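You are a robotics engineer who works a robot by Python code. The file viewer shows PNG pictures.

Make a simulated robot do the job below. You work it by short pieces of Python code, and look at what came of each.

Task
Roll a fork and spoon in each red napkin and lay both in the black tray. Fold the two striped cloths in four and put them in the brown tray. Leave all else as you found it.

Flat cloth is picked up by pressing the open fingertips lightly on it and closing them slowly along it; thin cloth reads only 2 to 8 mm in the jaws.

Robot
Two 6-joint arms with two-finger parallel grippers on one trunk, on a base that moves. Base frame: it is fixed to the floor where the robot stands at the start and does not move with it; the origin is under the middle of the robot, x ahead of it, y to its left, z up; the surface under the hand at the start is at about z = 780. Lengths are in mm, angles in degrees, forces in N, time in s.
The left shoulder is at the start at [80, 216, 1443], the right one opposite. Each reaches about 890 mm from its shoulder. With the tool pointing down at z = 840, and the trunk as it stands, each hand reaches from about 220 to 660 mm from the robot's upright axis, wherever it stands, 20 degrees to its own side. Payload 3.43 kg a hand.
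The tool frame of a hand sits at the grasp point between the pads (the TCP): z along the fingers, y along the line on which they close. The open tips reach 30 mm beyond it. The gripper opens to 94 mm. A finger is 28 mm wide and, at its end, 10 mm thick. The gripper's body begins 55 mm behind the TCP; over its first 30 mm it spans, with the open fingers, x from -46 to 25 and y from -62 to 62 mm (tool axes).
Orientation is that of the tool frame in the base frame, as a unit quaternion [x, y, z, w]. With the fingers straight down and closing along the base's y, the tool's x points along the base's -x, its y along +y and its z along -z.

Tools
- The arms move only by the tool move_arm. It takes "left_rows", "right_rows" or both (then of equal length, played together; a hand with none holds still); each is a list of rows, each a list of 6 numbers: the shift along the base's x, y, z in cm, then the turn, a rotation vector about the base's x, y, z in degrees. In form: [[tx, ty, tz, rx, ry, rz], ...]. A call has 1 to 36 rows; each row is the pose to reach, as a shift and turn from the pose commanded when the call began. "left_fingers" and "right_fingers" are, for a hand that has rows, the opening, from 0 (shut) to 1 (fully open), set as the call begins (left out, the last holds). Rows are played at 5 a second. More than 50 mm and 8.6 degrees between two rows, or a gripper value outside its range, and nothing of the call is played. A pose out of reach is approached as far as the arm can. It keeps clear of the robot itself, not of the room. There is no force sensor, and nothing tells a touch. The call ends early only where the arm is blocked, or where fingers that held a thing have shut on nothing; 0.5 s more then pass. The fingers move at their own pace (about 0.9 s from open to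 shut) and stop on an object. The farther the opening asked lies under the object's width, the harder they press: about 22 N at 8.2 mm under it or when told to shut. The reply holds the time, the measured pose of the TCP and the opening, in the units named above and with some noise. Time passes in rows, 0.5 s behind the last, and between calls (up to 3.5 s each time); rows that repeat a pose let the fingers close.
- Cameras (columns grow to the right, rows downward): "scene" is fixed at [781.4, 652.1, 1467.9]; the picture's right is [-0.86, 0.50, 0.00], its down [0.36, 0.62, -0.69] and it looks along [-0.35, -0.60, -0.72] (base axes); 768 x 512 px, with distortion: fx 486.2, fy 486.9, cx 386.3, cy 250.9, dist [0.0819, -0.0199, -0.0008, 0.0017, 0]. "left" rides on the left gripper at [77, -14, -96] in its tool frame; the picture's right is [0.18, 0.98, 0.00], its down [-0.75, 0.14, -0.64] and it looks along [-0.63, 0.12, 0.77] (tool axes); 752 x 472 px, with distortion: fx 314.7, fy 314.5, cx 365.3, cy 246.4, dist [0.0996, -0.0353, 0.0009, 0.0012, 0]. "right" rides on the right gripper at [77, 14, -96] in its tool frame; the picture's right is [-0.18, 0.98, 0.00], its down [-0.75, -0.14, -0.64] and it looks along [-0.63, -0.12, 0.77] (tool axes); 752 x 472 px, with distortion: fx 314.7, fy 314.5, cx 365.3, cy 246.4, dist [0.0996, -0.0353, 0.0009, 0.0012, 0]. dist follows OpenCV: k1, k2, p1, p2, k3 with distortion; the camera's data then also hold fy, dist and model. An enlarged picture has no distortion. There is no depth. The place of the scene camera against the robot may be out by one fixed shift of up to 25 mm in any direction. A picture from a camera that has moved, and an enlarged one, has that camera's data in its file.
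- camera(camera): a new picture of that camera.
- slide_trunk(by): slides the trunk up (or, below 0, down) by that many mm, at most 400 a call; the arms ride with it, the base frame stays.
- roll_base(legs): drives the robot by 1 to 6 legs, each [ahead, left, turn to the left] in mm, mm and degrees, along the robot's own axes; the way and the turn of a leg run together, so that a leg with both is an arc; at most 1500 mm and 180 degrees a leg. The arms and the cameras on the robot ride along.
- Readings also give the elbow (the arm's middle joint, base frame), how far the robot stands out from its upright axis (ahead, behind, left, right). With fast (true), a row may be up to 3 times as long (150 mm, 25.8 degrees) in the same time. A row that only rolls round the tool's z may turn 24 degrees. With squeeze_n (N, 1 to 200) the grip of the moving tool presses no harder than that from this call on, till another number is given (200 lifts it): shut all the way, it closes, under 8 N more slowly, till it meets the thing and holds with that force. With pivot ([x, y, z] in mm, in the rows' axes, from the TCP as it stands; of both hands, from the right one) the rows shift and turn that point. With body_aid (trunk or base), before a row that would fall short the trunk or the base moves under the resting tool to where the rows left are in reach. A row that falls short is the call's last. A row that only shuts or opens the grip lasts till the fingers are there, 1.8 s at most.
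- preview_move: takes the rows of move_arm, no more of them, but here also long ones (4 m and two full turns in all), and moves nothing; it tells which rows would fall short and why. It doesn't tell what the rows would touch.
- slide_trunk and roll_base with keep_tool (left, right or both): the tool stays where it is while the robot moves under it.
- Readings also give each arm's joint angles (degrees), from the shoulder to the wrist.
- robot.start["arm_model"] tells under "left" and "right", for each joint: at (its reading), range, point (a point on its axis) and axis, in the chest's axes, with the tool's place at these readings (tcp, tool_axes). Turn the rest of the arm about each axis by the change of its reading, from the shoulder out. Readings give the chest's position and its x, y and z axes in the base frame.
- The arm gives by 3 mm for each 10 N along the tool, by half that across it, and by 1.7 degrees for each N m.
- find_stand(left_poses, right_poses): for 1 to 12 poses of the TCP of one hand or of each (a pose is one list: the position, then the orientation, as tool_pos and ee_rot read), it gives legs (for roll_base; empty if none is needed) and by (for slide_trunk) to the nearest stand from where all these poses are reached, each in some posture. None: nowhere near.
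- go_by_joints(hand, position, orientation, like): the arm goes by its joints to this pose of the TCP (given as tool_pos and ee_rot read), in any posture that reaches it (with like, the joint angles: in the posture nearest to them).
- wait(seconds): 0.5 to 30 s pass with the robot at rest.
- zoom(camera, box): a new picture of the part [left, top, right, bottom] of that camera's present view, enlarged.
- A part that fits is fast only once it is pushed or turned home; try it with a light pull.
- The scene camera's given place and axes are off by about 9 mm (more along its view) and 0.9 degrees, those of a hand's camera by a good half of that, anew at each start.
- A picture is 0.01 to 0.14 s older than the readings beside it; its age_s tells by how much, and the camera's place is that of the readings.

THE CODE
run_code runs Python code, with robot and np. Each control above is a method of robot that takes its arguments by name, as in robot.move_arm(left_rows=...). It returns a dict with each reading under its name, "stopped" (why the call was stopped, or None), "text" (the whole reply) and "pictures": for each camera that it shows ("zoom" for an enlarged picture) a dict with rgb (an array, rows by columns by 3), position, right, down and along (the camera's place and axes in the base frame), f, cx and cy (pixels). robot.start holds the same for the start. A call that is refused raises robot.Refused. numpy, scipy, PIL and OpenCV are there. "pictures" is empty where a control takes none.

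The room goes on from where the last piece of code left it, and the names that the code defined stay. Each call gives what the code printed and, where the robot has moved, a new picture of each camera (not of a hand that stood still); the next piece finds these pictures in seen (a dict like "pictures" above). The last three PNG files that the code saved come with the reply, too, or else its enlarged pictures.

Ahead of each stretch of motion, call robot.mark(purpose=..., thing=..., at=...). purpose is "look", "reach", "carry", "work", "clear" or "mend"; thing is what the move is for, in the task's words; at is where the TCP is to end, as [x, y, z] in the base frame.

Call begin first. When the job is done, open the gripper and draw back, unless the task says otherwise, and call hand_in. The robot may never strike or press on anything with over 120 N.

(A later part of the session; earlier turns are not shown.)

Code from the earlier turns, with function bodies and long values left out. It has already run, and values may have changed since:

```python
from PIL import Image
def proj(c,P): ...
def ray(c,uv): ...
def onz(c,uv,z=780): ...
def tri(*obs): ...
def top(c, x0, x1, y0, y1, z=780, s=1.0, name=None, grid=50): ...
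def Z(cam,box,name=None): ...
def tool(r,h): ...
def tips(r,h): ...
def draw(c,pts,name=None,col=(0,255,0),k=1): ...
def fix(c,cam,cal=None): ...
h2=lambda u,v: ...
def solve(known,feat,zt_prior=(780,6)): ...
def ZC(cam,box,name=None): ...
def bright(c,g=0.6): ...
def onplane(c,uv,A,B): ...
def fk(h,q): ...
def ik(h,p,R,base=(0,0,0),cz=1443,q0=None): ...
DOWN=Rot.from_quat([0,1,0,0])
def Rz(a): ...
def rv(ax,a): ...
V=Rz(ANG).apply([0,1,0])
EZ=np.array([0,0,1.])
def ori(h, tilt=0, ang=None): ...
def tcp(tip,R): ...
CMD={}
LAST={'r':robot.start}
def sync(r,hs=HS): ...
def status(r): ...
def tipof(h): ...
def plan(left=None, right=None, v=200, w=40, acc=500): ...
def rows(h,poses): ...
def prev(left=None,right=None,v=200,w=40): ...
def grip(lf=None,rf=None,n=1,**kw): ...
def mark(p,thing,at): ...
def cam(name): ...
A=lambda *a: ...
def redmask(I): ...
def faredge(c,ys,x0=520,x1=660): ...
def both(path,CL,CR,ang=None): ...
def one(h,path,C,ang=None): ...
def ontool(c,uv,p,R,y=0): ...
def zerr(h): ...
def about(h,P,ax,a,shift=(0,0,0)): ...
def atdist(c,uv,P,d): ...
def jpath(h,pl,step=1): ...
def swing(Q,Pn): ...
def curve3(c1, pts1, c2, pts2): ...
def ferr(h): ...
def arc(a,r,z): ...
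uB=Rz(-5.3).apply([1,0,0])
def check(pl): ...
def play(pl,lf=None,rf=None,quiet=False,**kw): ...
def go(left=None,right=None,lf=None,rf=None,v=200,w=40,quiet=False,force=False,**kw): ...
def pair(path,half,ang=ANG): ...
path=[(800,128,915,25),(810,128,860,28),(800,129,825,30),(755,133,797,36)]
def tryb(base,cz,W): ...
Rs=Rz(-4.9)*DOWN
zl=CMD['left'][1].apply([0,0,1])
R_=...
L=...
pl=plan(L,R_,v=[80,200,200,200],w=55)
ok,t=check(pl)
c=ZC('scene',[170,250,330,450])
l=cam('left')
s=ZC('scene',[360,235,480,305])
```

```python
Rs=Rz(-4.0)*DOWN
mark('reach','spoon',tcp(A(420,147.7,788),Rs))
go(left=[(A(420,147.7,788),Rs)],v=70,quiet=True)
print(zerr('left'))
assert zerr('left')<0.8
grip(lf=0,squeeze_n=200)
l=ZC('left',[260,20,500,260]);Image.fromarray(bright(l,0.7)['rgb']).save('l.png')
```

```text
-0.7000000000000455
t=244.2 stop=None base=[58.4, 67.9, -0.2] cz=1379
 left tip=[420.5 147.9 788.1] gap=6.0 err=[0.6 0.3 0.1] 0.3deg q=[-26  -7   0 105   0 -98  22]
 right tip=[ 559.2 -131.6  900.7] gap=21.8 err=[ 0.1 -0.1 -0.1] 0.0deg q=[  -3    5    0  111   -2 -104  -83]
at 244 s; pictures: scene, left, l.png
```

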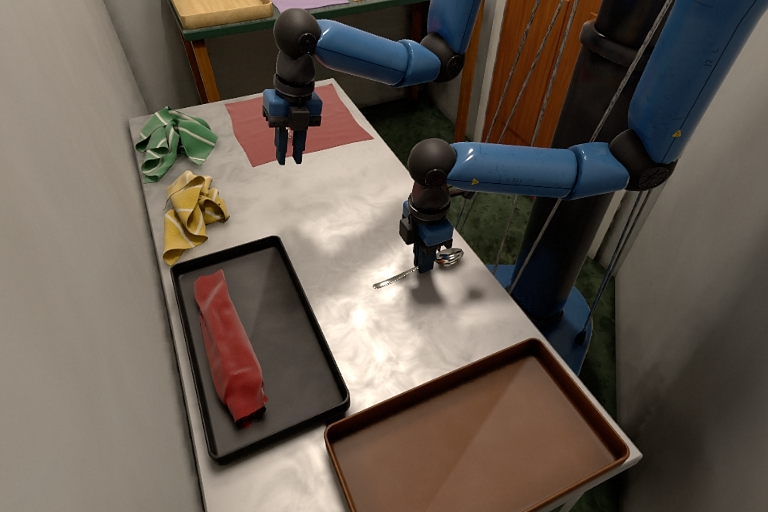

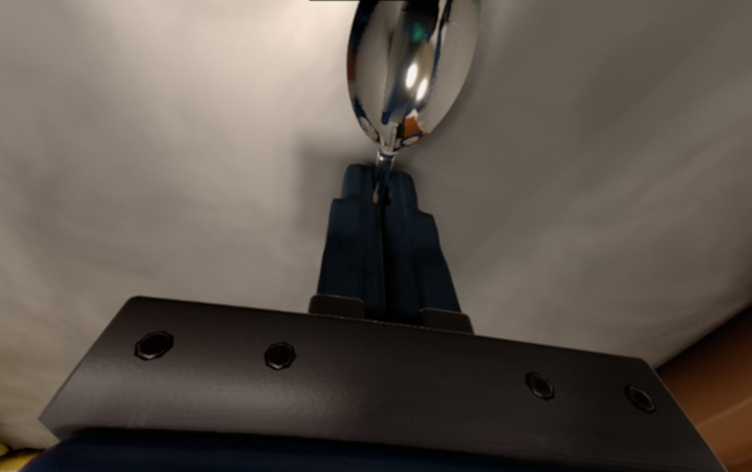

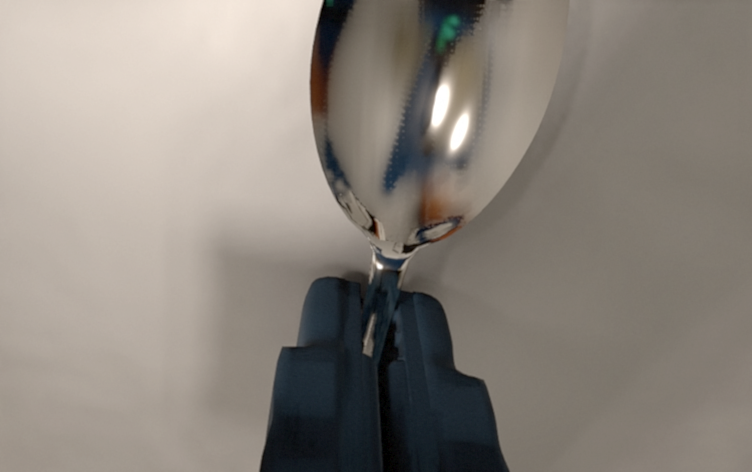

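```python
mark('carry','spoon',tcp(A(482,-455,800),ori('left',0,-5.3)))
go(left=[(A(424,146,815),None),(A(480,125,832),Rz(-50)*DOWN),(A(558,90,835),ori('left',0,-5.3))],v=[70,150,150],quiet=True)
print(LAST['r']['left_finger_gap'])
r=robot.roll_base(legs=[[-76,-513,0]]);sync(r);status(r)
l=cam('left');Image.fromarray(l['rgb']).resize((1504,944),Image.LANCZOS).save('l.png')
s=ZC('scene',[210,60,390,180]);Image.fromarray(s['rgb']).save('z.png')
```

```text
5.8
t=251.7 stop=None base=[-21.6, -447.9, -0.7] cz=1379
 left tip=[ 480.5 -432.3  834.8] gap=5.8 err=[0. 0. 0.] 0.0deg q=[ -25   18    0   84    0 -101  -70]
 right tip=[ 479.5 -654.2  900.8] gap=21.8 err=[0. 0. 0.] 0.0deg q=[  -3    5    0  111   -2 -104  -83]
at 252 s; pictures: scene, right, left, l.png, z.png
```

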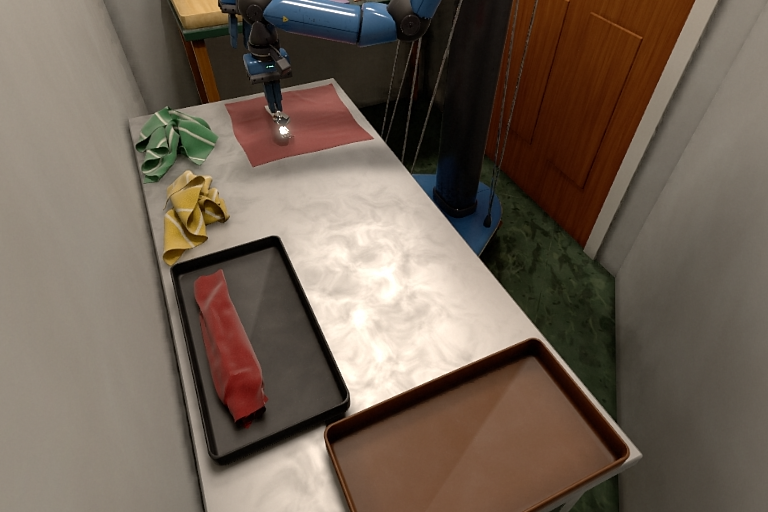

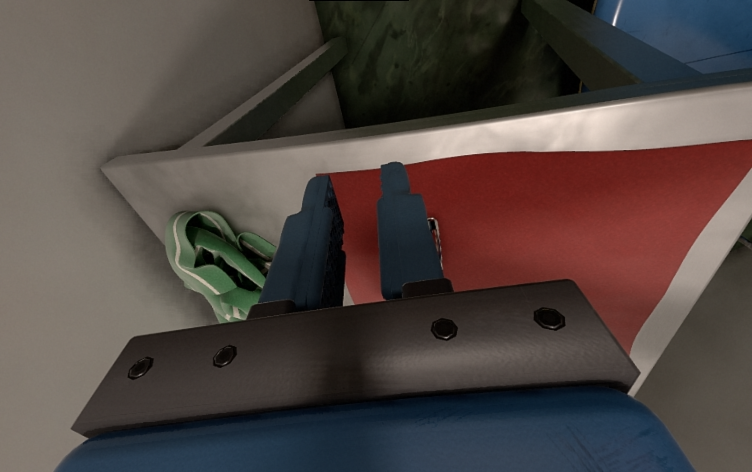

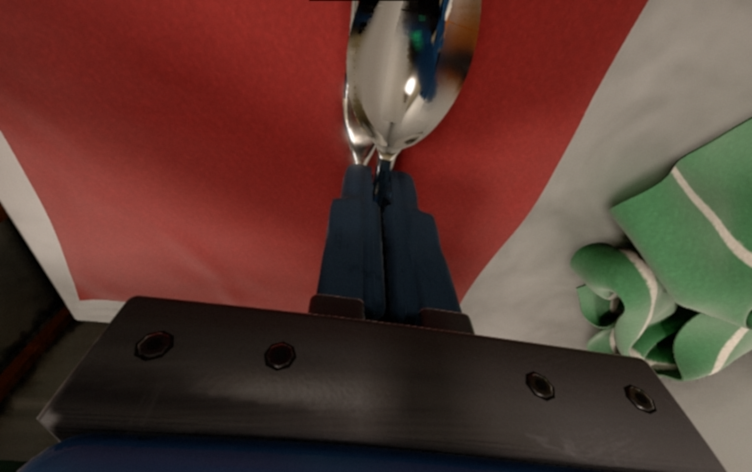

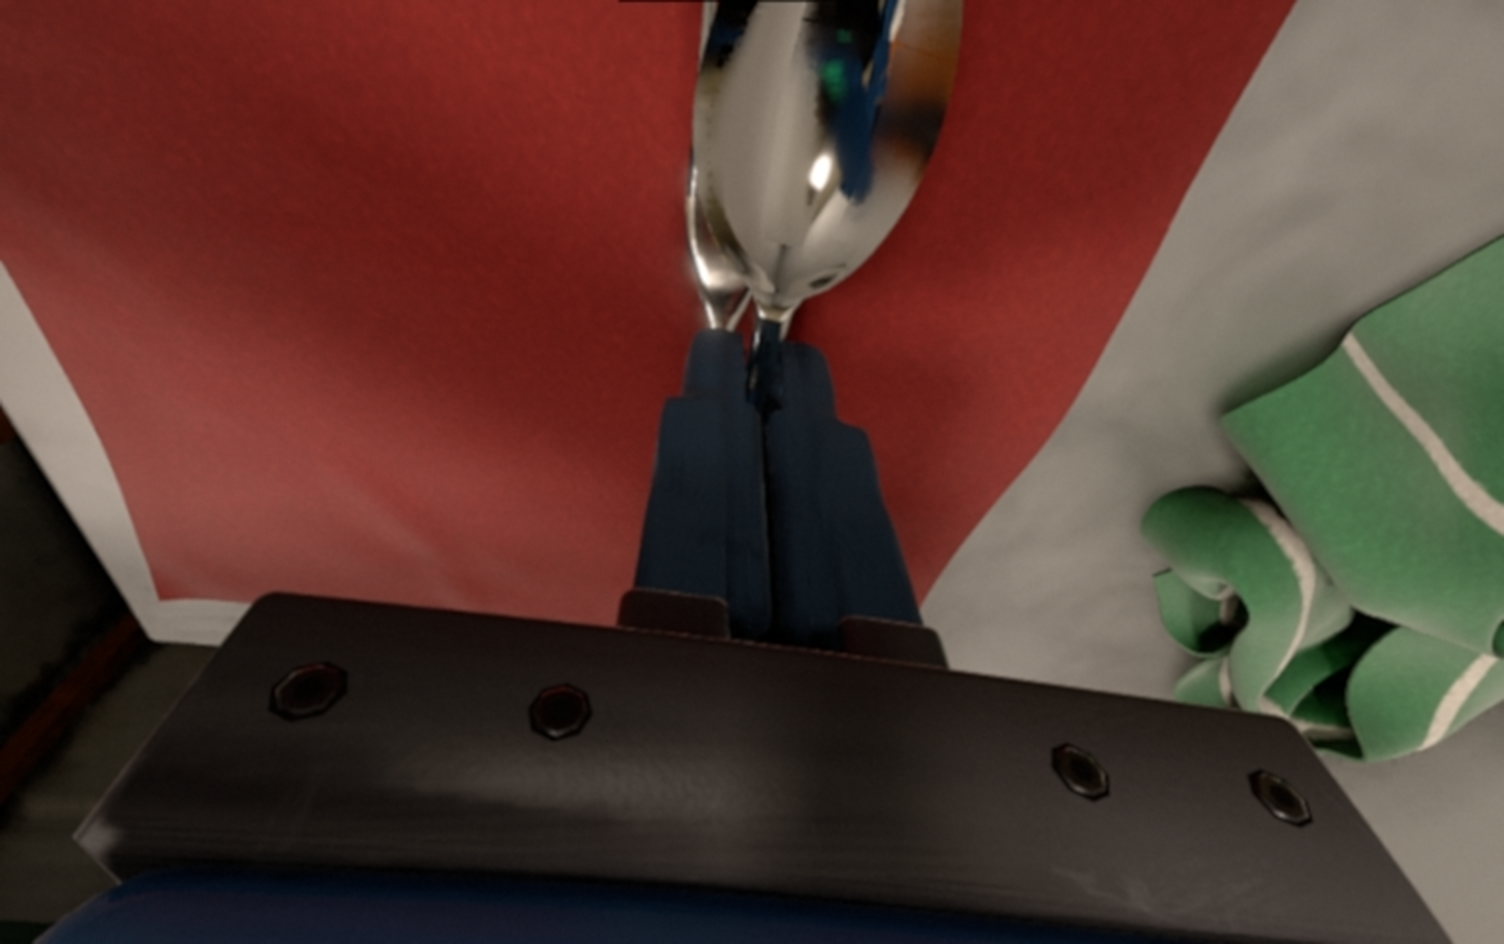

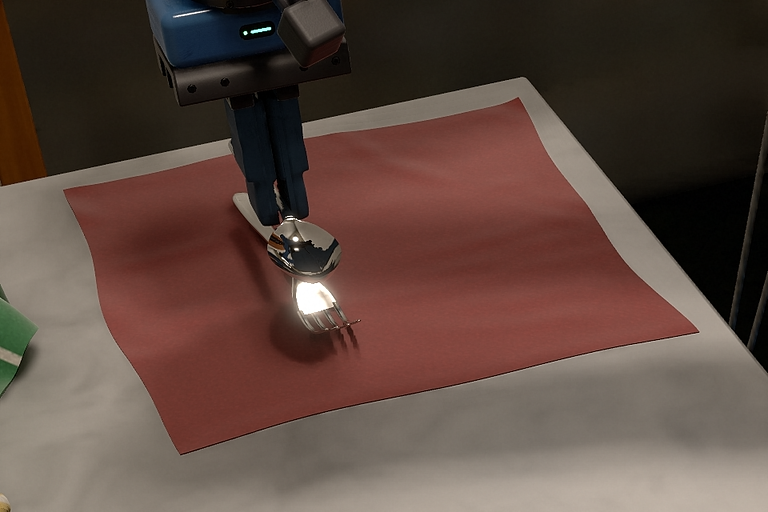

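```python
r_=ZC('right',[380,180,500,290]);Image.fromarray(bright(r_,0.7)['rgb']).save('r.png')
s2=ZC('scene',[250,90,310,150]);Image.fromarray(s2['rgb']).save('z.png')
print('tips',onz(s,[(313,333),(359,321),(336,328)],795))
print('handle',onz(s,[(238,195)],783))
print('neck L',onz(l,[(361,159)],793),onz(l,[(361,159)],797))
print('left side of head',onz(l,[(343,100)],786))
```

```text
tips [[ 492.3 -364.9  795. ]
 [ 464.9 -363.6  795. ]
 [ 479.  -363.3  795. ]]
handle [[ 470.9 -550.3  783. ]]
neck L [[ 474.2 -433.6  793. ]] [[ 474.1 -431.7  797. ]]
left side of head [[ 463.1 -407.2  786. ]]
at 252 s; pictures: r.png, z.png
```

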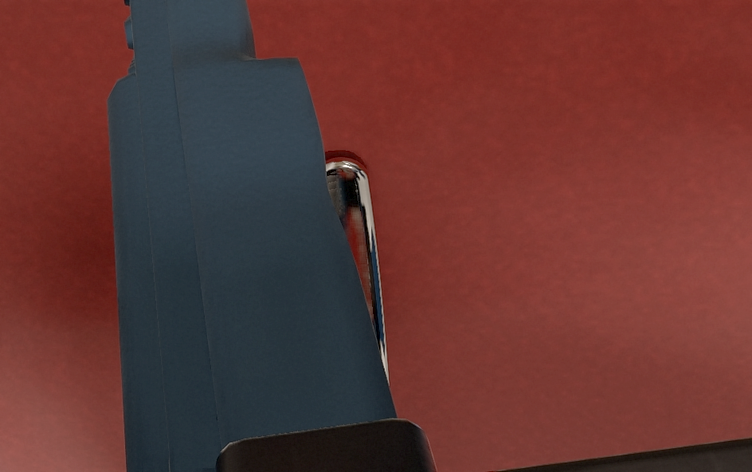

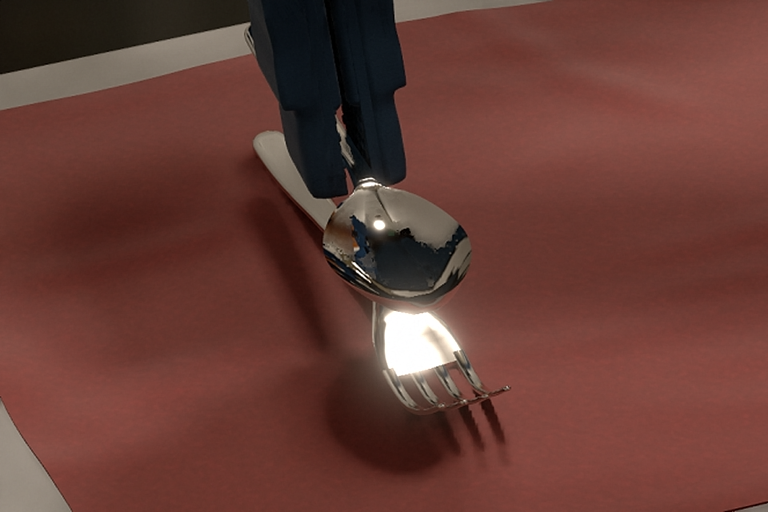

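```python
print('handle end',tri((s2,(266,132)),(r_,(343,161))), onz(r_,[(343,161)],784),onz(s2,[(266,132)],784))
print('tips',onz(s2,[(420,411),(508,388)],795),onz(s2,[(420,411),(508,388)],798))
print('head sides',onz(s2,[(385,372),(462,350)],783))
print('spoon tip',onz(s2,[(425,309)],842),'neck',tri((s2,(368,181)),(l,(386,156))))
print('spoon handle end', onplane(s2,[(249,30)],tipof('left'),tipof('left')+V*100))
print(tipof('left'))
```

```text
handle end (array([ 469.9, -552. ,  783.3]), [np.float64(0.4), np.float64(0.4)]) [[ 470.2 -552.6  784. ]] [[ 469.8 -550.7  784. ]]
tips [[ 490.4 -365.4  795. ]
 [ 464.4 -364.2  795. ]] [[ 491.8 -360.9  798. ]
 [ 465.8 -359.7  798. ]]
head sides [[ 486.5 -407.3  783. ]
 [ 462.6 -407.3  783. ]]
spoon tip [[ 492. -340.  842.]] neck (array([ 481.8, -408.9,  842.6]), [np.float64(0.2), np.float64(0.2)])
spoon handle end [[ 470.  -548.1  819.7]]
[ 480.50413724 -432.31527651  834.80011992]
at 252 s; pictures: none, as the robot has not moved
```

```python
Rn=ori('left',0,-2.3)
mark('carry','spoon',tcp(A(473.4,-459,797),Rn))
go(left=[(A(474,-457,815),Rn),(A(473.4,-459,799),Rn)],v=[80,35])
l=ZC('left',[260,20,500,260]);Image.fromarray(bright(l,0.7)['rgb']).save('l.png')
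s2=ZC('scene',[250,90,310,150]);Image.fromarray(s2['rgb']).save('z.png')
```

```text
t=253.2 stop=None base=[-21.6, -448.0, -0.7] cz=1379
 left tip=[ 473.3 -460.3  799.1] gap=5.8 err=[-0.3 -1.3  0.1] 0.3deg q=[-28  18   0  76   0 -94 -64]
 right tip=[ 479.5 -655.1  900.6] gap=21.8 err=[ 0.  -1.  -0.2] 0.1deg q=[  -3    5    0  111   -2 -104  -83]
at 253 s; pictures: scene, left, l.png, z.png
```

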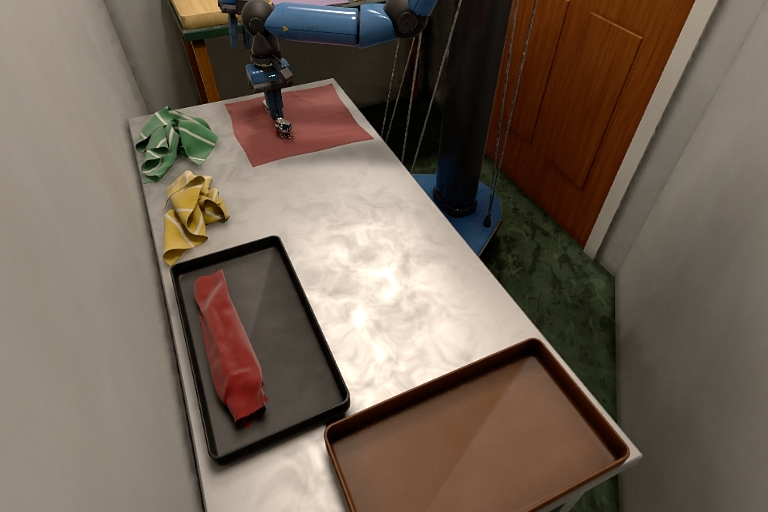

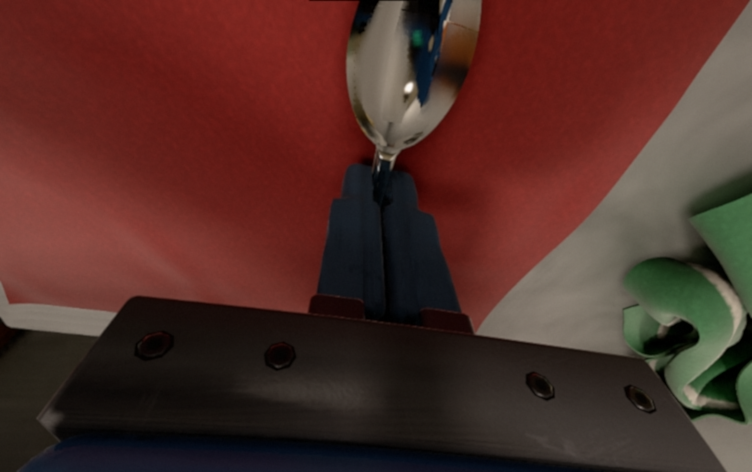

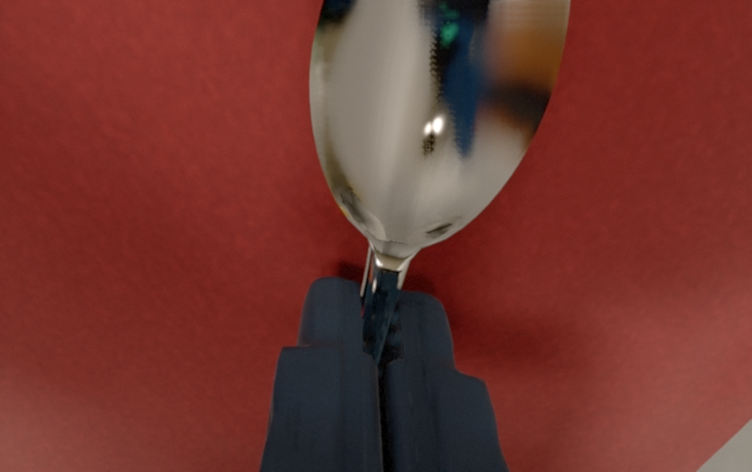

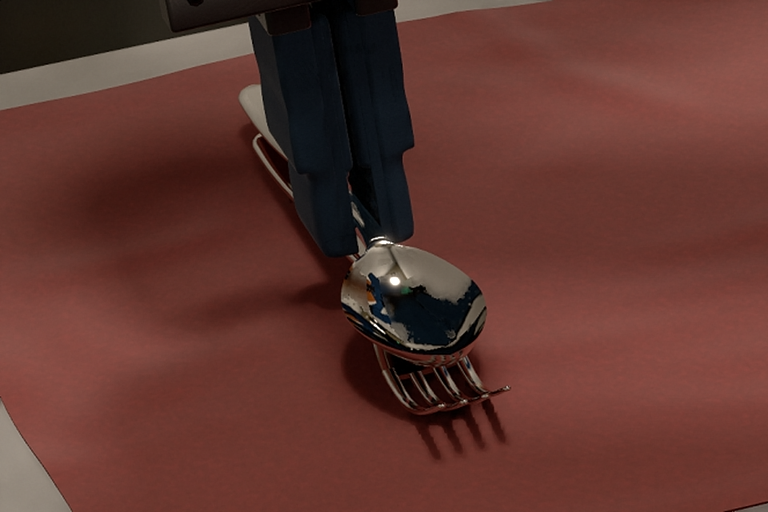

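```python
go(left=[(A(473.6,-453,795.8),Rn)],v=25,quiet=True);print(zerr('left'))
mark('clear','spoon',tcp(A(473.6,-453,796),Rn))
grip(lf=28)
l=ZC('left',[260,20,500,260]);Image.fromarray(bright(l,0.7)['rgb']).save('l.png')
s2=ZC('scene',[250,90,310,150]);Image.fromarray(s2['rgb']).save('z.png')
```

```text
-0.39999999999997726
t=255.0 stop=None base=[-21.6, -448.0, -0.7] cz=1379
 left tip=[ 473.6 -453.8  796.1] gap=27.9 err=[-0.2 -0.8  0.3] 0.3deg q=[-28  18   0  76   0 -94 -64]
 right tip=[ 479.4 -654.9  900.6] gap=21.8 err=[-0.1 -0.8 -0.2] 0.2deg q=[  -3    5    0  111   -2 -104  -83]
at 255 s; pictures: scene, left, l.png, z.png
```

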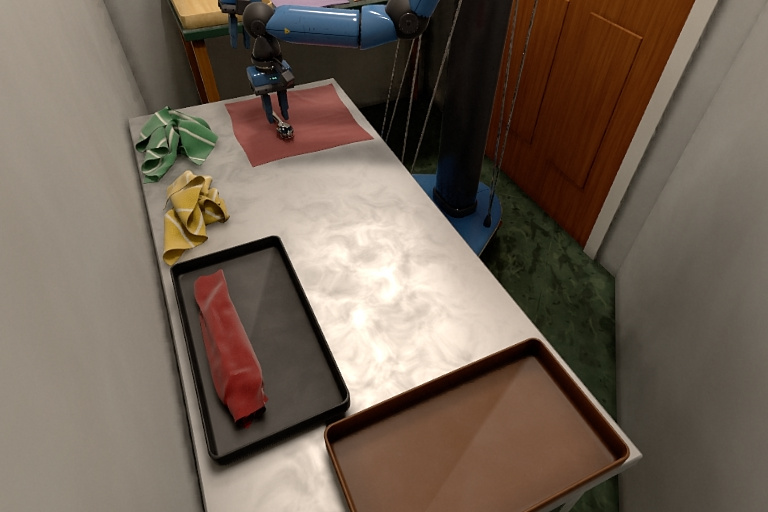

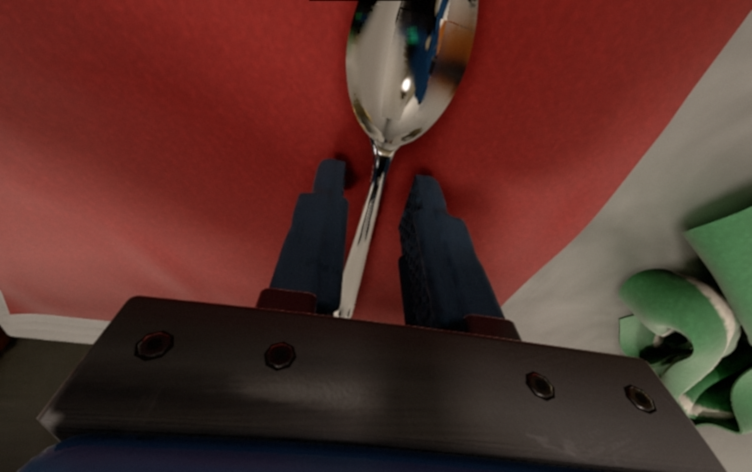

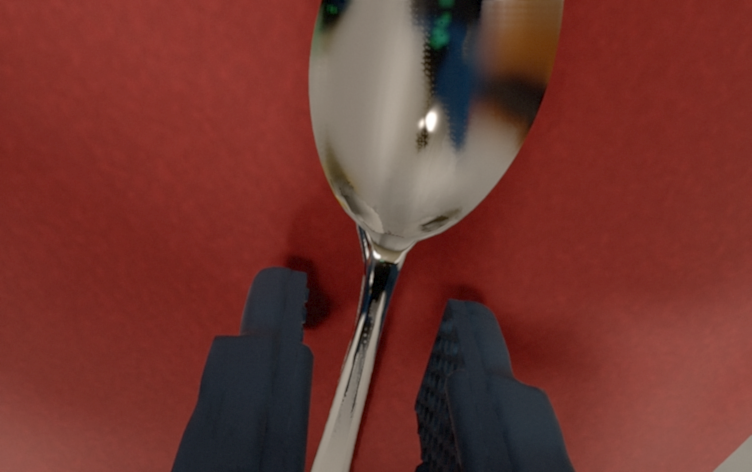

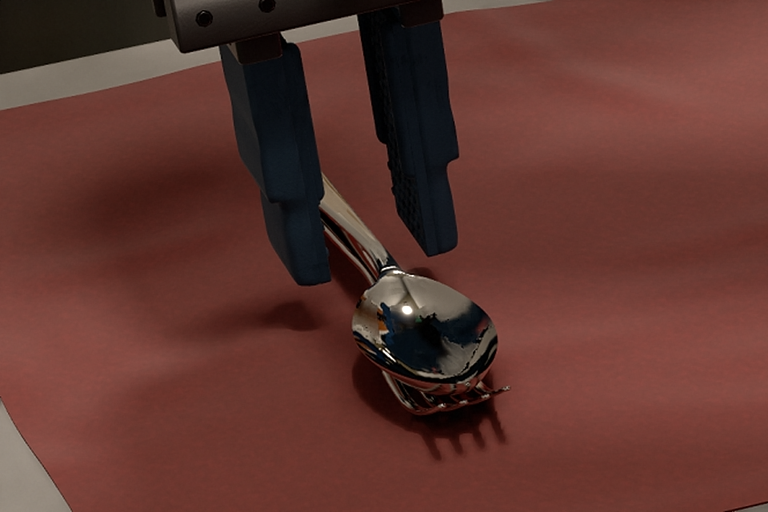

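```python
import linecache
ks=sorted([k for k in linecache.cache if k.startswith('code')],key=lambda k:int(k[4:]))
print(ks[-1],len(ks))
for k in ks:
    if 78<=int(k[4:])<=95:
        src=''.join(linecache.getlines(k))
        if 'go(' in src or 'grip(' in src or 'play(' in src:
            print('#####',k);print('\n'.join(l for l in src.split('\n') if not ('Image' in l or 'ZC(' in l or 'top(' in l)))
```

```text
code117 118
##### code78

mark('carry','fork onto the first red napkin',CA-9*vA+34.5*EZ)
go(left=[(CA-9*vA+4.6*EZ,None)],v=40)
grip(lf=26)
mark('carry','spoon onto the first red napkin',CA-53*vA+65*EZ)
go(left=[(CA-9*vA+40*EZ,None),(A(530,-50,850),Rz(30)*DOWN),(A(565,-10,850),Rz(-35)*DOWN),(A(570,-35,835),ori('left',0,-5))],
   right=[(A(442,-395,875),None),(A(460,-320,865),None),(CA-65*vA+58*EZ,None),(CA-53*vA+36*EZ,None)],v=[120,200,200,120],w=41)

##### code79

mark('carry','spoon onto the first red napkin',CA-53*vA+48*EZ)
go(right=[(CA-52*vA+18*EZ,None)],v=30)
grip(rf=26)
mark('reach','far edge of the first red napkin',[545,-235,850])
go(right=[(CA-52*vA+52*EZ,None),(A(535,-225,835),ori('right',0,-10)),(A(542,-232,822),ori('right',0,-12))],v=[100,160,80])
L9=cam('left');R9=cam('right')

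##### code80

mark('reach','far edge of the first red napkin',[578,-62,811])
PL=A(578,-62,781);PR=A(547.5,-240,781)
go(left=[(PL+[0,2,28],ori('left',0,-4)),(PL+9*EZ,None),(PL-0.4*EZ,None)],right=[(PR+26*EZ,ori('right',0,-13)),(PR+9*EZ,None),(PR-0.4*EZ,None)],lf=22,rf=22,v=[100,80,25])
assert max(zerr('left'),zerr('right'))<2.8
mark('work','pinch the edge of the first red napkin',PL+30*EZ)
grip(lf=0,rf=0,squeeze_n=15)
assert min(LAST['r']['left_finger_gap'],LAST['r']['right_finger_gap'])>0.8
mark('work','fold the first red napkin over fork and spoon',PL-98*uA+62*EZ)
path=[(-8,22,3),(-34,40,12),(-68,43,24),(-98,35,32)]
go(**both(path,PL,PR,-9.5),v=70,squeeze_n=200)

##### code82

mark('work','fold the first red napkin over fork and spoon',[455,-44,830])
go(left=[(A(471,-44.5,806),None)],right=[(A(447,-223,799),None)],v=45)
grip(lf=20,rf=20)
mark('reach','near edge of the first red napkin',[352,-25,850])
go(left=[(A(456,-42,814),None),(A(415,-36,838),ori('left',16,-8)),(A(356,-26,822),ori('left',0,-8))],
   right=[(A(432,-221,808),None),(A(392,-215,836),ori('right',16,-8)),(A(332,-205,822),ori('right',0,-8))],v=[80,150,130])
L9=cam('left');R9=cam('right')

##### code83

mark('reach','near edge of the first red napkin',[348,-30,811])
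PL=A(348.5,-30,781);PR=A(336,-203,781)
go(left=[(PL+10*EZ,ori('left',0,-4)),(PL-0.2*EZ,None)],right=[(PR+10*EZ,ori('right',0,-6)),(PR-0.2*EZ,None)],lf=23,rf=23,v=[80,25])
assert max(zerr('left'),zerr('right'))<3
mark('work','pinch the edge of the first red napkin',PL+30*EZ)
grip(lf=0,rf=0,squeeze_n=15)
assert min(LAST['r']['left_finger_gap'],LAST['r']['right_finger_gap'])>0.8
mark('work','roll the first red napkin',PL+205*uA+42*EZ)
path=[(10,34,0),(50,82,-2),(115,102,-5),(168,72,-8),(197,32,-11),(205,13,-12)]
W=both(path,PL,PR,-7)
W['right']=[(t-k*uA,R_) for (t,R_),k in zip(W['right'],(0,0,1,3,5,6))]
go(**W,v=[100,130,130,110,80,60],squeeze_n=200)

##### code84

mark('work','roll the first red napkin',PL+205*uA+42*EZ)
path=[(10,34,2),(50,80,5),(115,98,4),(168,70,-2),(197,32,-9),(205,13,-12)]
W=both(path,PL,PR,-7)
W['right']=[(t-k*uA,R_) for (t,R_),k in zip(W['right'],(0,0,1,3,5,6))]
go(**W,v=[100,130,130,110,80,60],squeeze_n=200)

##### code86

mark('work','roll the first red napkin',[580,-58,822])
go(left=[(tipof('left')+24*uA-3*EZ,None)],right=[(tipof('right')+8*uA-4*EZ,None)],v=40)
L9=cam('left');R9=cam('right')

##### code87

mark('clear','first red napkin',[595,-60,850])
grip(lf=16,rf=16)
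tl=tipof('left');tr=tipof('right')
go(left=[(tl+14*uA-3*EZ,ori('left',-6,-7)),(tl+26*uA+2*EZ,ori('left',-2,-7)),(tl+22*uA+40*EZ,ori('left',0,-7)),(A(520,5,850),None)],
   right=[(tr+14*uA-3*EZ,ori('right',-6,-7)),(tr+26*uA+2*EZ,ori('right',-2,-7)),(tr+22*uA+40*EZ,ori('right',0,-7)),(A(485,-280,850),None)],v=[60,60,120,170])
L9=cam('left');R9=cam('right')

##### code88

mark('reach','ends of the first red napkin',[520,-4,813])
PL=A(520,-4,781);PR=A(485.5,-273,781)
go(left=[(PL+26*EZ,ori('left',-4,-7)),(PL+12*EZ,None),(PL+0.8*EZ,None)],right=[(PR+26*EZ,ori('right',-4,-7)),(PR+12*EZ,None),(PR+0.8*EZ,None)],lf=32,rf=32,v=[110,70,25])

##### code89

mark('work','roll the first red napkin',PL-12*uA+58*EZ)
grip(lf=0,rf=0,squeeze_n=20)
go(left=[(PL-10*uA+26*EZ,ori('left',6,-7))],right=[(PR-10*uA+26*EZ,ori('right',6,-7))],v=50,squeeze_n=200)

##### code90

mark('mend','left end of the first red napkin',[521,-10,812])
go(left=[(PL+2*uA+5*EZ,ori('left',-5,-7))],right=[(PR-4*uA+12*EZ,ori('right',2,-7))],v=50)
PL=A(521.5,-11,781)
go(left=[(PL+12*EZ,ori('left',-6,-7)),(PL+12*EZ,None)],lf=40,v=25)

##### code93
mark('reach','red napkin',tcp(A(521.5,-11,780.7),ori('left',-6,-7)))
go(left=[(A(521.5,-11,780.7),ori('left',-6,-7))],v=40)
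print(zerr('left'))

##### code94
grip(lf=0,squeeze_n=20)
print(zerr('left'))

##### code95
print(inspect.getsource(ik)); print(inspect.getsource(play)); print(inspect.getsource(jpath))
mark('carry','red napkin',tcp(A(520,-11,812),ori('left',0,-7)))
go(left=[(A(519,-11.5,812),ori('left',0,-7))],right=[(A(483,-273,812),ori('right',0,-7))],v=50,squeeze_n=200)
at 255 s; pictures: none, as the robot has not moved
```

```python
sync(LAST['r'])
PL=A(574.3,-365,781);PR=A(556,-545,781)
mark('reach','far edge of the second red napkin',PL+30*EZ)
go(left=[(A(476,-450,825),None),(A(540,-390,832),None),(PL+20*EZ,ori('left',0,-3))],
   right=[(A(495,-640,885),None),(A(540,-575,840),ori('right',3,-7)),(PR+20*EZ,ori('right',0,-7))],lf=22,rf=22,v=[100,170,110])
L9=cam('left');R9=cam('right')
top(bright(L9,0.8),500,650,-430,-290,z=781,s=5,name='l.png',grid=10)
top(bright(R9,0.8),500,650,-620,-480,z=781,s=5,name='r.png',grid=10)
```

```text
t=257.6 stop=None base=[-21.7, -448.0, -0.7] cz=1379
 left tip=[ 574.3 -364.8  800.4] gap=21.9 err=[ 0.   0.3 -0.6] 0.3deg q=[-14  30   0  58   0 -88 -79]
 right tip=[ 556.5 -545.1  801. ] gap=21.8 err=[0.5 0.  0. ] 0.3deg q=[-14  26   0  64   0 -90 -69]
at 258 s; pictures: scene, right, left, l.png, r.png
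```

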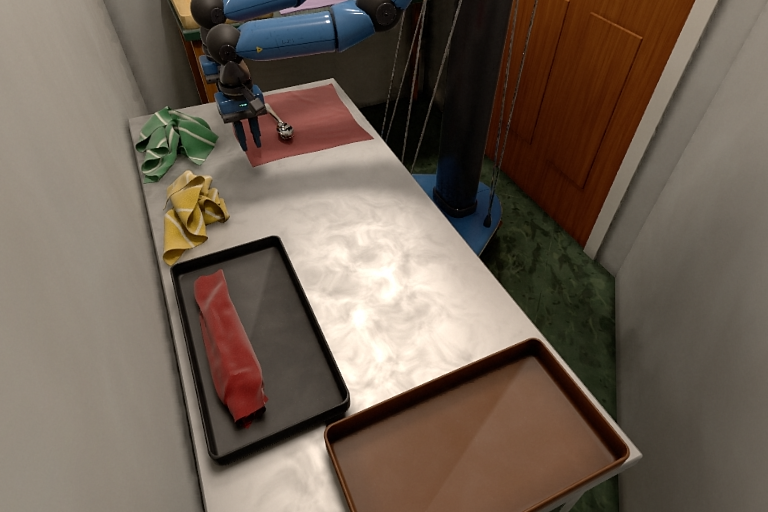

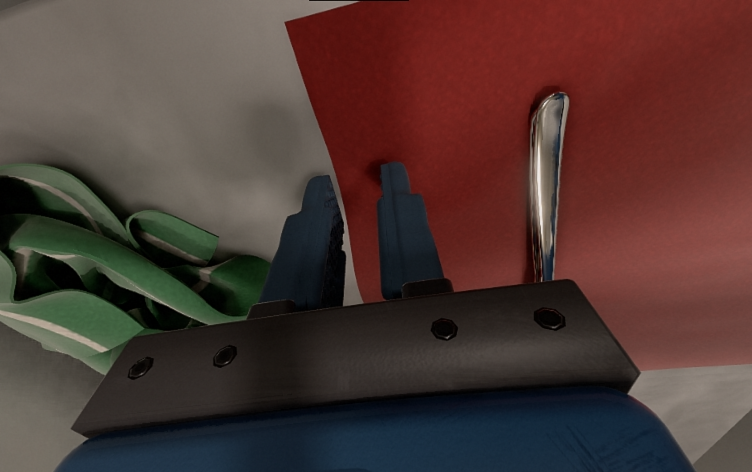

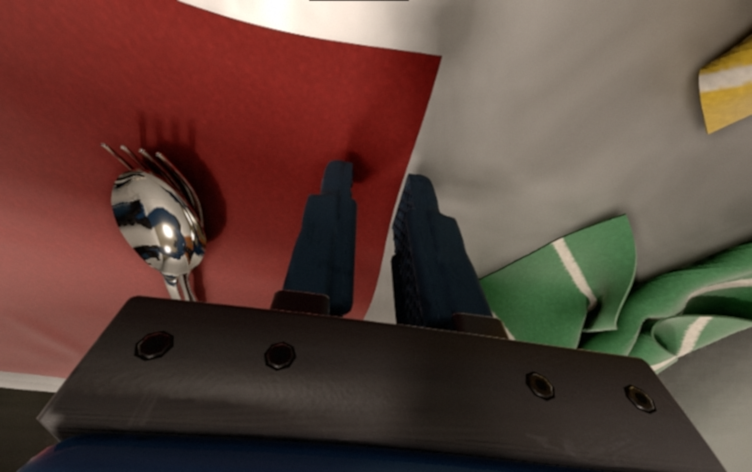

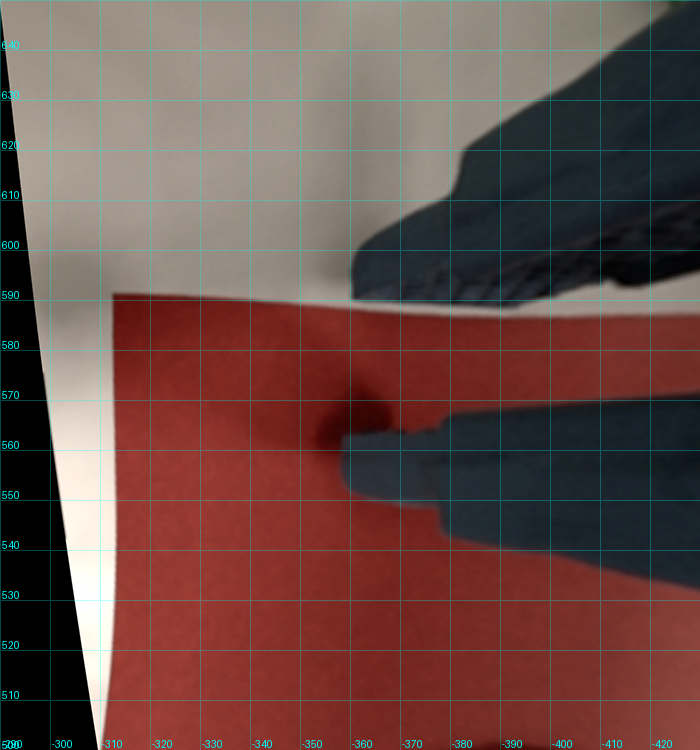

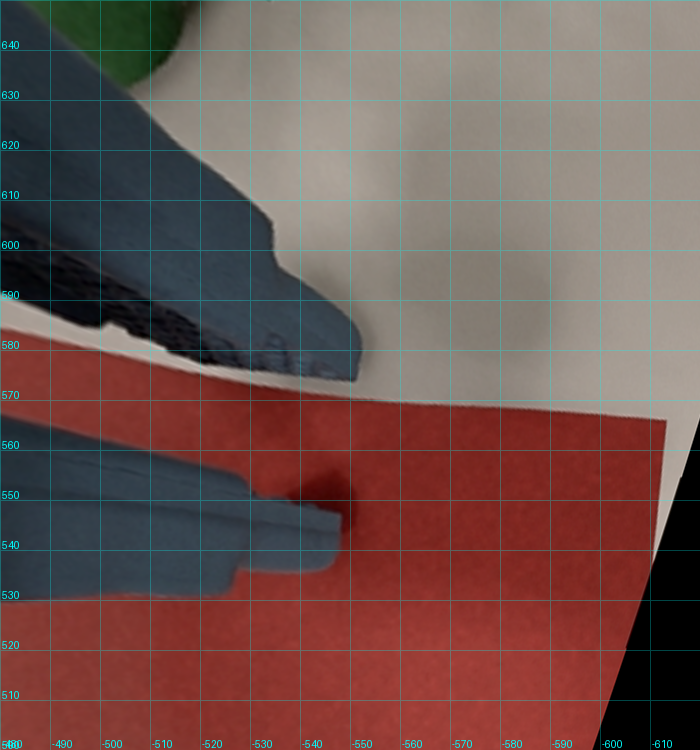

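```python
PR=A(556.5,-545,781)
mark('reach','far edge of the second red napkin',PL+30*EZ)
go(left=[(PL+8*EZ,None),(PL-0.4*EZ,None)],right=[(PR+8*EZ,None),(PR-0.6*EZ,None)],v=[70,25],quiet=True)
print(zerr('left'),zerr('right'))
assert max(zerr('left'),zerr('right'))<2.8
mark('work','pinch the edge of the second red napkin',PL+30*EZ)
grip(lf=0,rf=0,squeeze_n=15)
assert min(LAST['r']['left_finger_gap'],LAST['r']['right_finger_gap'])>0.8
mark('work','fold the second red napkin over fork and spoon',PL-98*uB+62*EZ)
path=[(-8,22,3),(-34,40,12),(-68,44,24),(-98,36,32)]
go(**both(path,PL,PR,-4.5),v=70,squeeze_n=200)
s2=ZC('scene',[220,70,340,170]);Image.fromarray(bright(s2,0.8)['rgb']).save('z.png')
```

```text
0.6999999999999318 0.8000000000000682
t=261.9 stop=None base=[-21.6, -448.0, -0.7] cz=1379
 left tip=[ 574.7 -366.3  781.3] gap=0.0 err=[ 0.6 -1.4  0.7] 0.4deg q=[-14  31   0  52   0 -84 -78]
 right tip=[ 556.5 -544.6  781.6] gap=4.8 err=[-0.2  0.5  1.2] 0.4deg q=[-14  27   0  60   0 -86 -69]
Traceback (most recent call last):
  File "code119", line 8, in <module>
    assert min(LAST['r']['left_finger_gap'],LAST['r']['right_finger_gap'])>0.8
           ^^^^^^^^^^^^^^^^^^^^^^^^^^^^^^^^^^^^^^^^^^^^^^^^^^^^^^^^^^^^^^^^^^^
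AssertionError
at 262 s; pictures: scene, right, left
```

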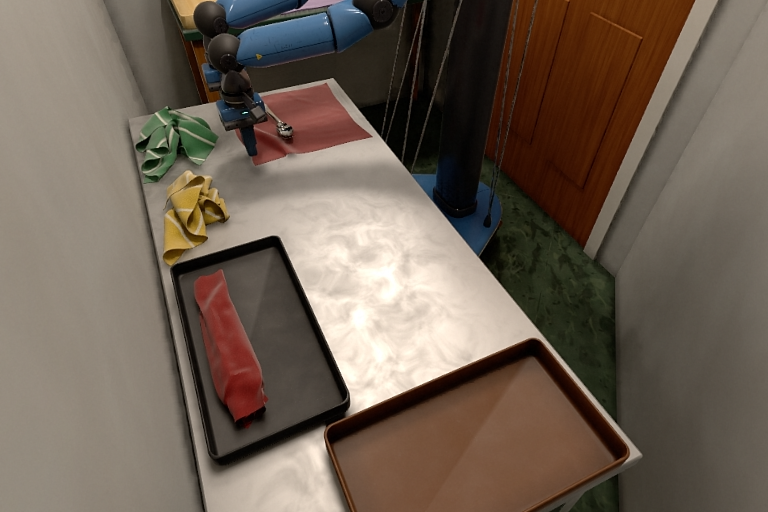

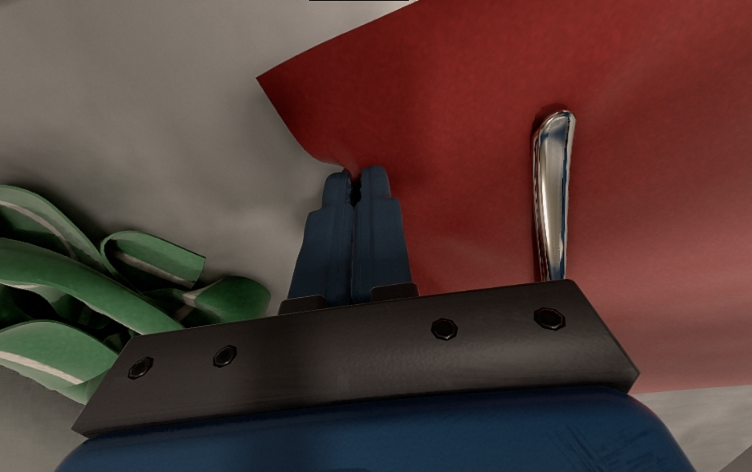

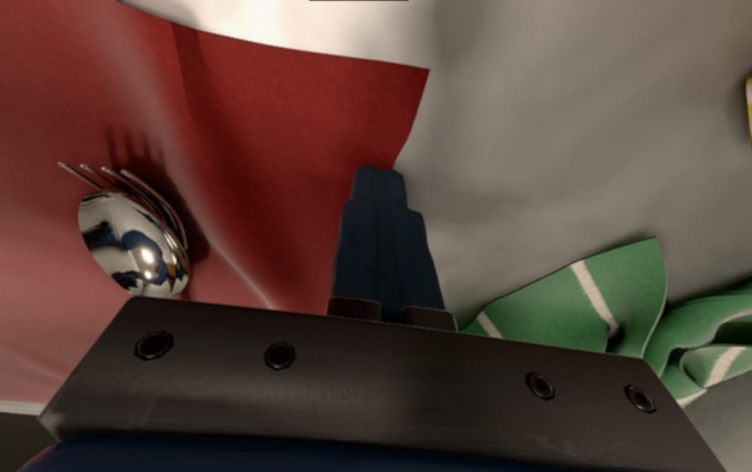

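```python
mark('mend','far edge of the second red napkin',A(563,-365,811))
go(left=[(A(572,-365,787),None),(A(563,-365,790),ori('left',1,-4))],v=40,quiet=True)
grip(lf=24)
L9=cam('left')
top(bright(L9,0.8),480,630,-430,-290,z=781,s=5,name='l.png',grid=10)
```

```text
t=264.3 stop=None base=[-21.6, -448.0, -0.7] cz=1379
 left tip=[ 563.2 -365.8  789.4] gap=24.0 err=[ 0.3 -0.8 -0.6] 0.3deg q=[-14  27   0  60   0 -87 -79]
 right tip=[ 556.6 -544.6  781.6] gap=4.8 err=[-0.1  0.5  1.2] 0.4deg q=[-14  27   0  60   0 -86 -69]
at 264 s; pictures: scene, left, l.png
```

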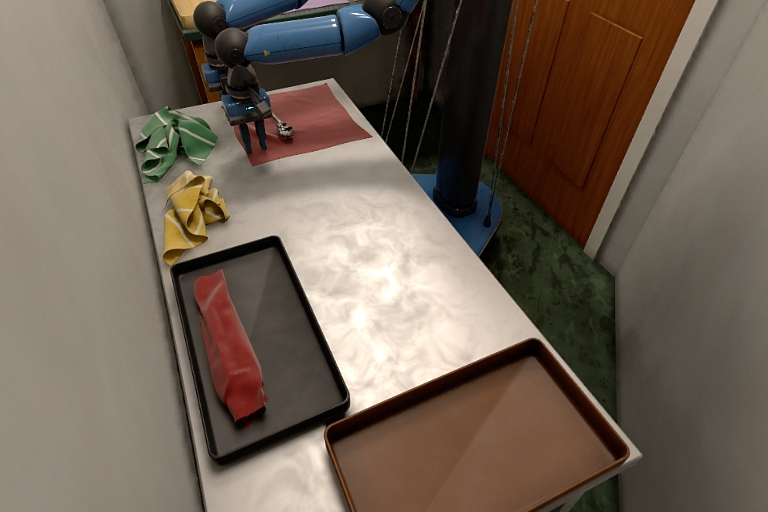

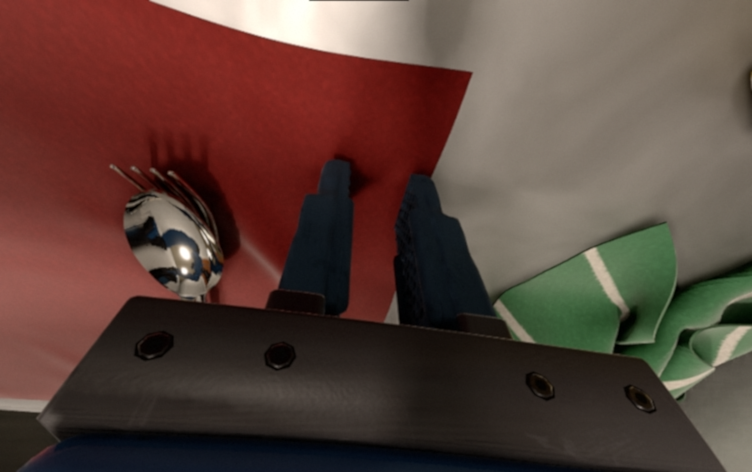

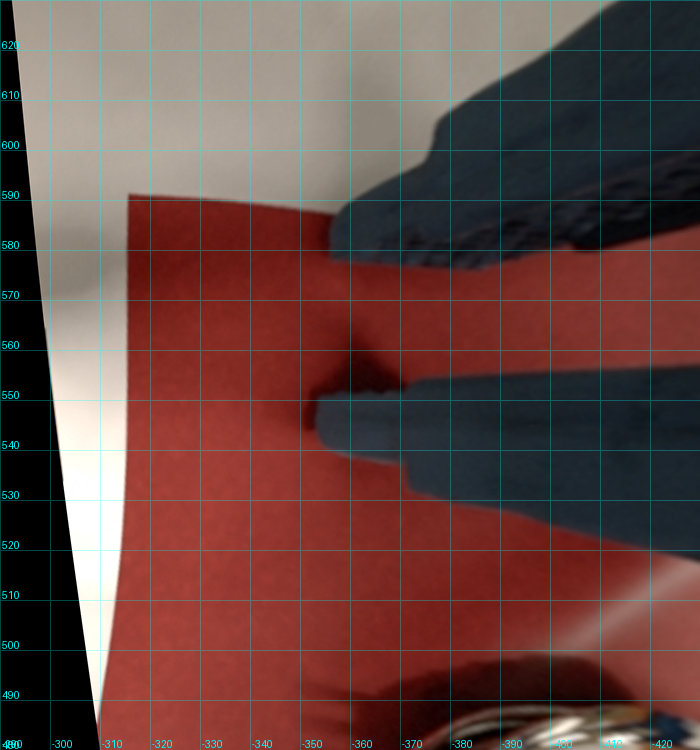

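```python
PL=A(571,-365,781)
go(left=[(PL+4*EZ,ori('left',0.5,-4)),(PL-1.4*EZ,None)],v=[40,20],quiet=True)
print(zerr('left'));assert zerr('left')<3.2
mark('work','pinch the edge of the second red napkin',PL+30*EZ)
grip(lf=0,squeeze_n=15)
assert LAST['r']['left_finger_gap']>0.8
mark('work','fold the second red napkin over fork and spoon',PL-96*uB+62*EZ)
path=[(-8,22,3),(-34,40,12),(-68,44,24),(-96,36,32)]
go(**both(path,PL,PR,-4.5),v=70,squeeze_n=200)
s2=ZC('scene',[220,70,340,170]);Image.fromarray(bright(s2,0.8)['rgb']).save('z.png')
```

```text
1.6011423080748273
t=267.5 stop=None base=[-21.6, -448.0, -0.7] cz=1379
 left tip=[ 571.8 -365.7  781.2] gap=1.9 err=[ 1.  -0.7  1.6] 0.3deg q=[-14  30   0  54   0 -84 -79]
 right tip=[ 556.4 -544.6  781.6] gap=4.8 err=[-0.3  0.5  1.2] 0.4deg q=[-14  27   0  60   0 -86 -69]
t=270.7 stop=None base=[-21.6, -448.0, -0.7] cz=1379
 left tip=[ 475.6 -357.6  816. ] gap=1.9 err=[ 0.5 -0.3 -0.9] 0.5deg q=[-21  -7   0 104 -10 -67 -71]
 right tip=[ 460.3 -537.6  817.2] gap=1.6 err=[-0.5  0.   0.2] 0.2deg q=[-27  -7   0 104 -17 -70 -57]
at 271 s; pictures: scene, right, left, z.png
```

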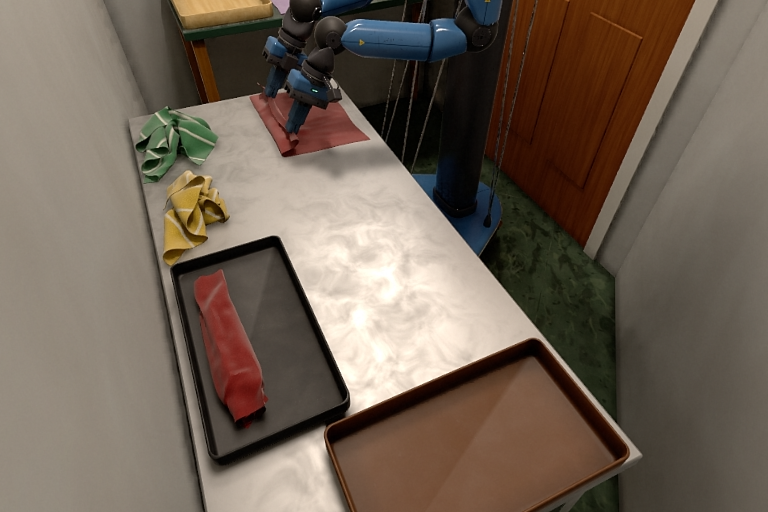

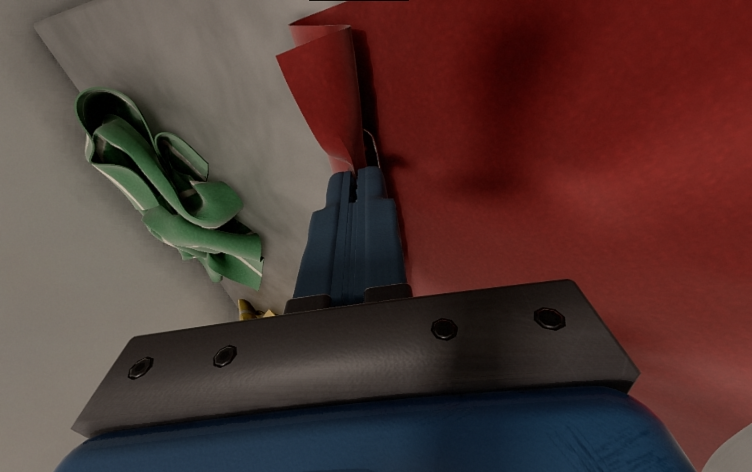

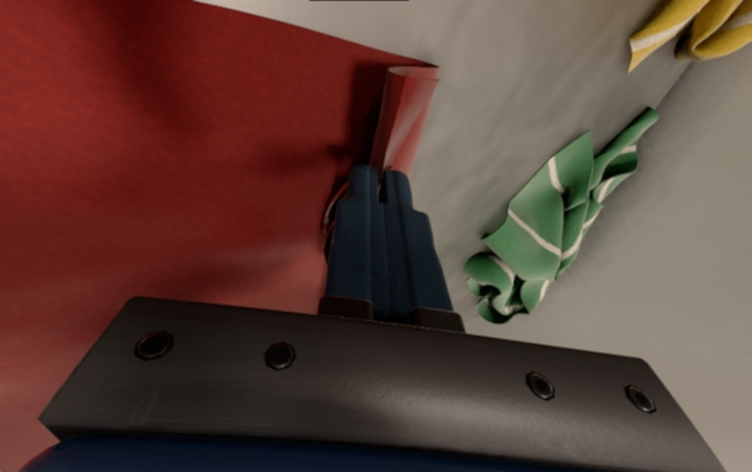

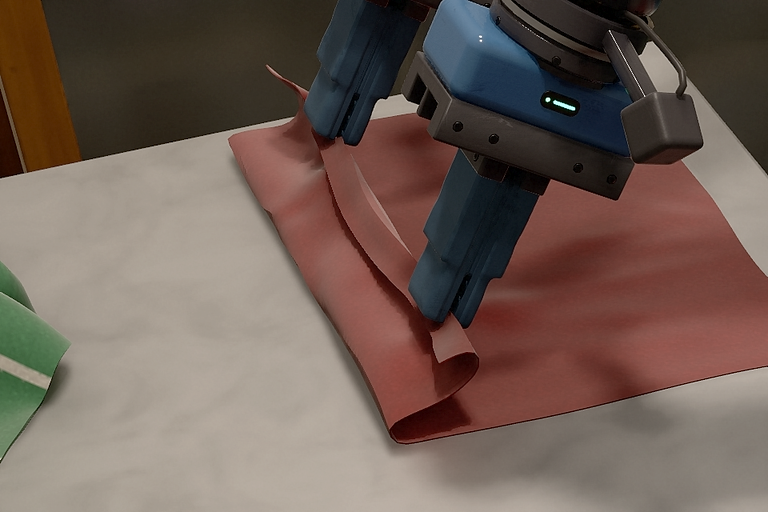

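```python
print(onz(s2,[(392,438),(340,345),(270,212),(230,142)],785))
L9=cam('left');R9=cam('right')
print(onz(L9,[(439,68)],785),onz(R9,[(290,25)],785))
print('spoon rim',onz(L9,[(324,218)],797),'handle',onz(R9,[(370,131)],786))
```

```text
[[ 518.5 -314.4  785. ]
 [ 512.2 -397.7  785. ]
 [ 500.3 -529.8  785. ]
 [ 494.7 -607.8  785. ]]
[[ 524.1 -316.5  785. ]] [[ 501.3 -604.3  785. ]]
spoon rim [[ 460.9 -377.2  797. ]] handle [[ 470.9 -555.5  786. ]]
at 271 s; pictures: none, as the robot has not moved
```

```python
mark('work','fold the second red napkin over fork and spoon',[436,-356,831])
go(left=[(A(452,-355.7,806),None)],right=[(A(442,-536,799),None)],v=45,quiet=True)
print(zerr('left'),zerr('right'))
grip(lf=20,rf=20,quiet=True)
mark('reach','near edge of the second red napkin',[305,-340,850])
go(left=[(A(437,-354.5,815),None),(A(385,-350,838),ori('left',14,-5)),(A(308,-345,815),ori('left',0,-5))],
   right=[(A(427,-535,808),None),(A(372,-530,836),ori('right',14,-5)),(A(288,-525,815),ori('right',0,-5))],v=[80,150,130],lf=24,rf=24)
L9=cam('left');R9=cam('right')
top(bright(L9,0.8),240,390,-410,-270,z=781,s=5,name='l.png',grid=10)
top(bright(R9,0.8),220,370,-600,-460,z=781,s=5,name='r.png',grid=10)
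s2=ZC('scene',[220,70,400,190]);Image.fromarray(bright(s2,0.8)['rgb']).save('z.png')
```

```text
-0.5414428846928558 0.15855711530718963
t=275.7 stop=None base=[-21.6, -448.0, -0.7] cz=1379
 left tip=[ 308.1 -345.4  814. ] gap=23.8 err=[ 0.1 -0.5 -1. ] 0.2deg q=[ -24  -13    0  116    0 -102  -71]
 right tip=[ 287.8 -525.   815.3] gap=23.6 err=[-0.3  0.   0.3] 0.3deg q=[ -32  -14    0  116    0 -102  -54]
at 276 s; pictures: scene, right, left, l.png, r.png, z.png
```

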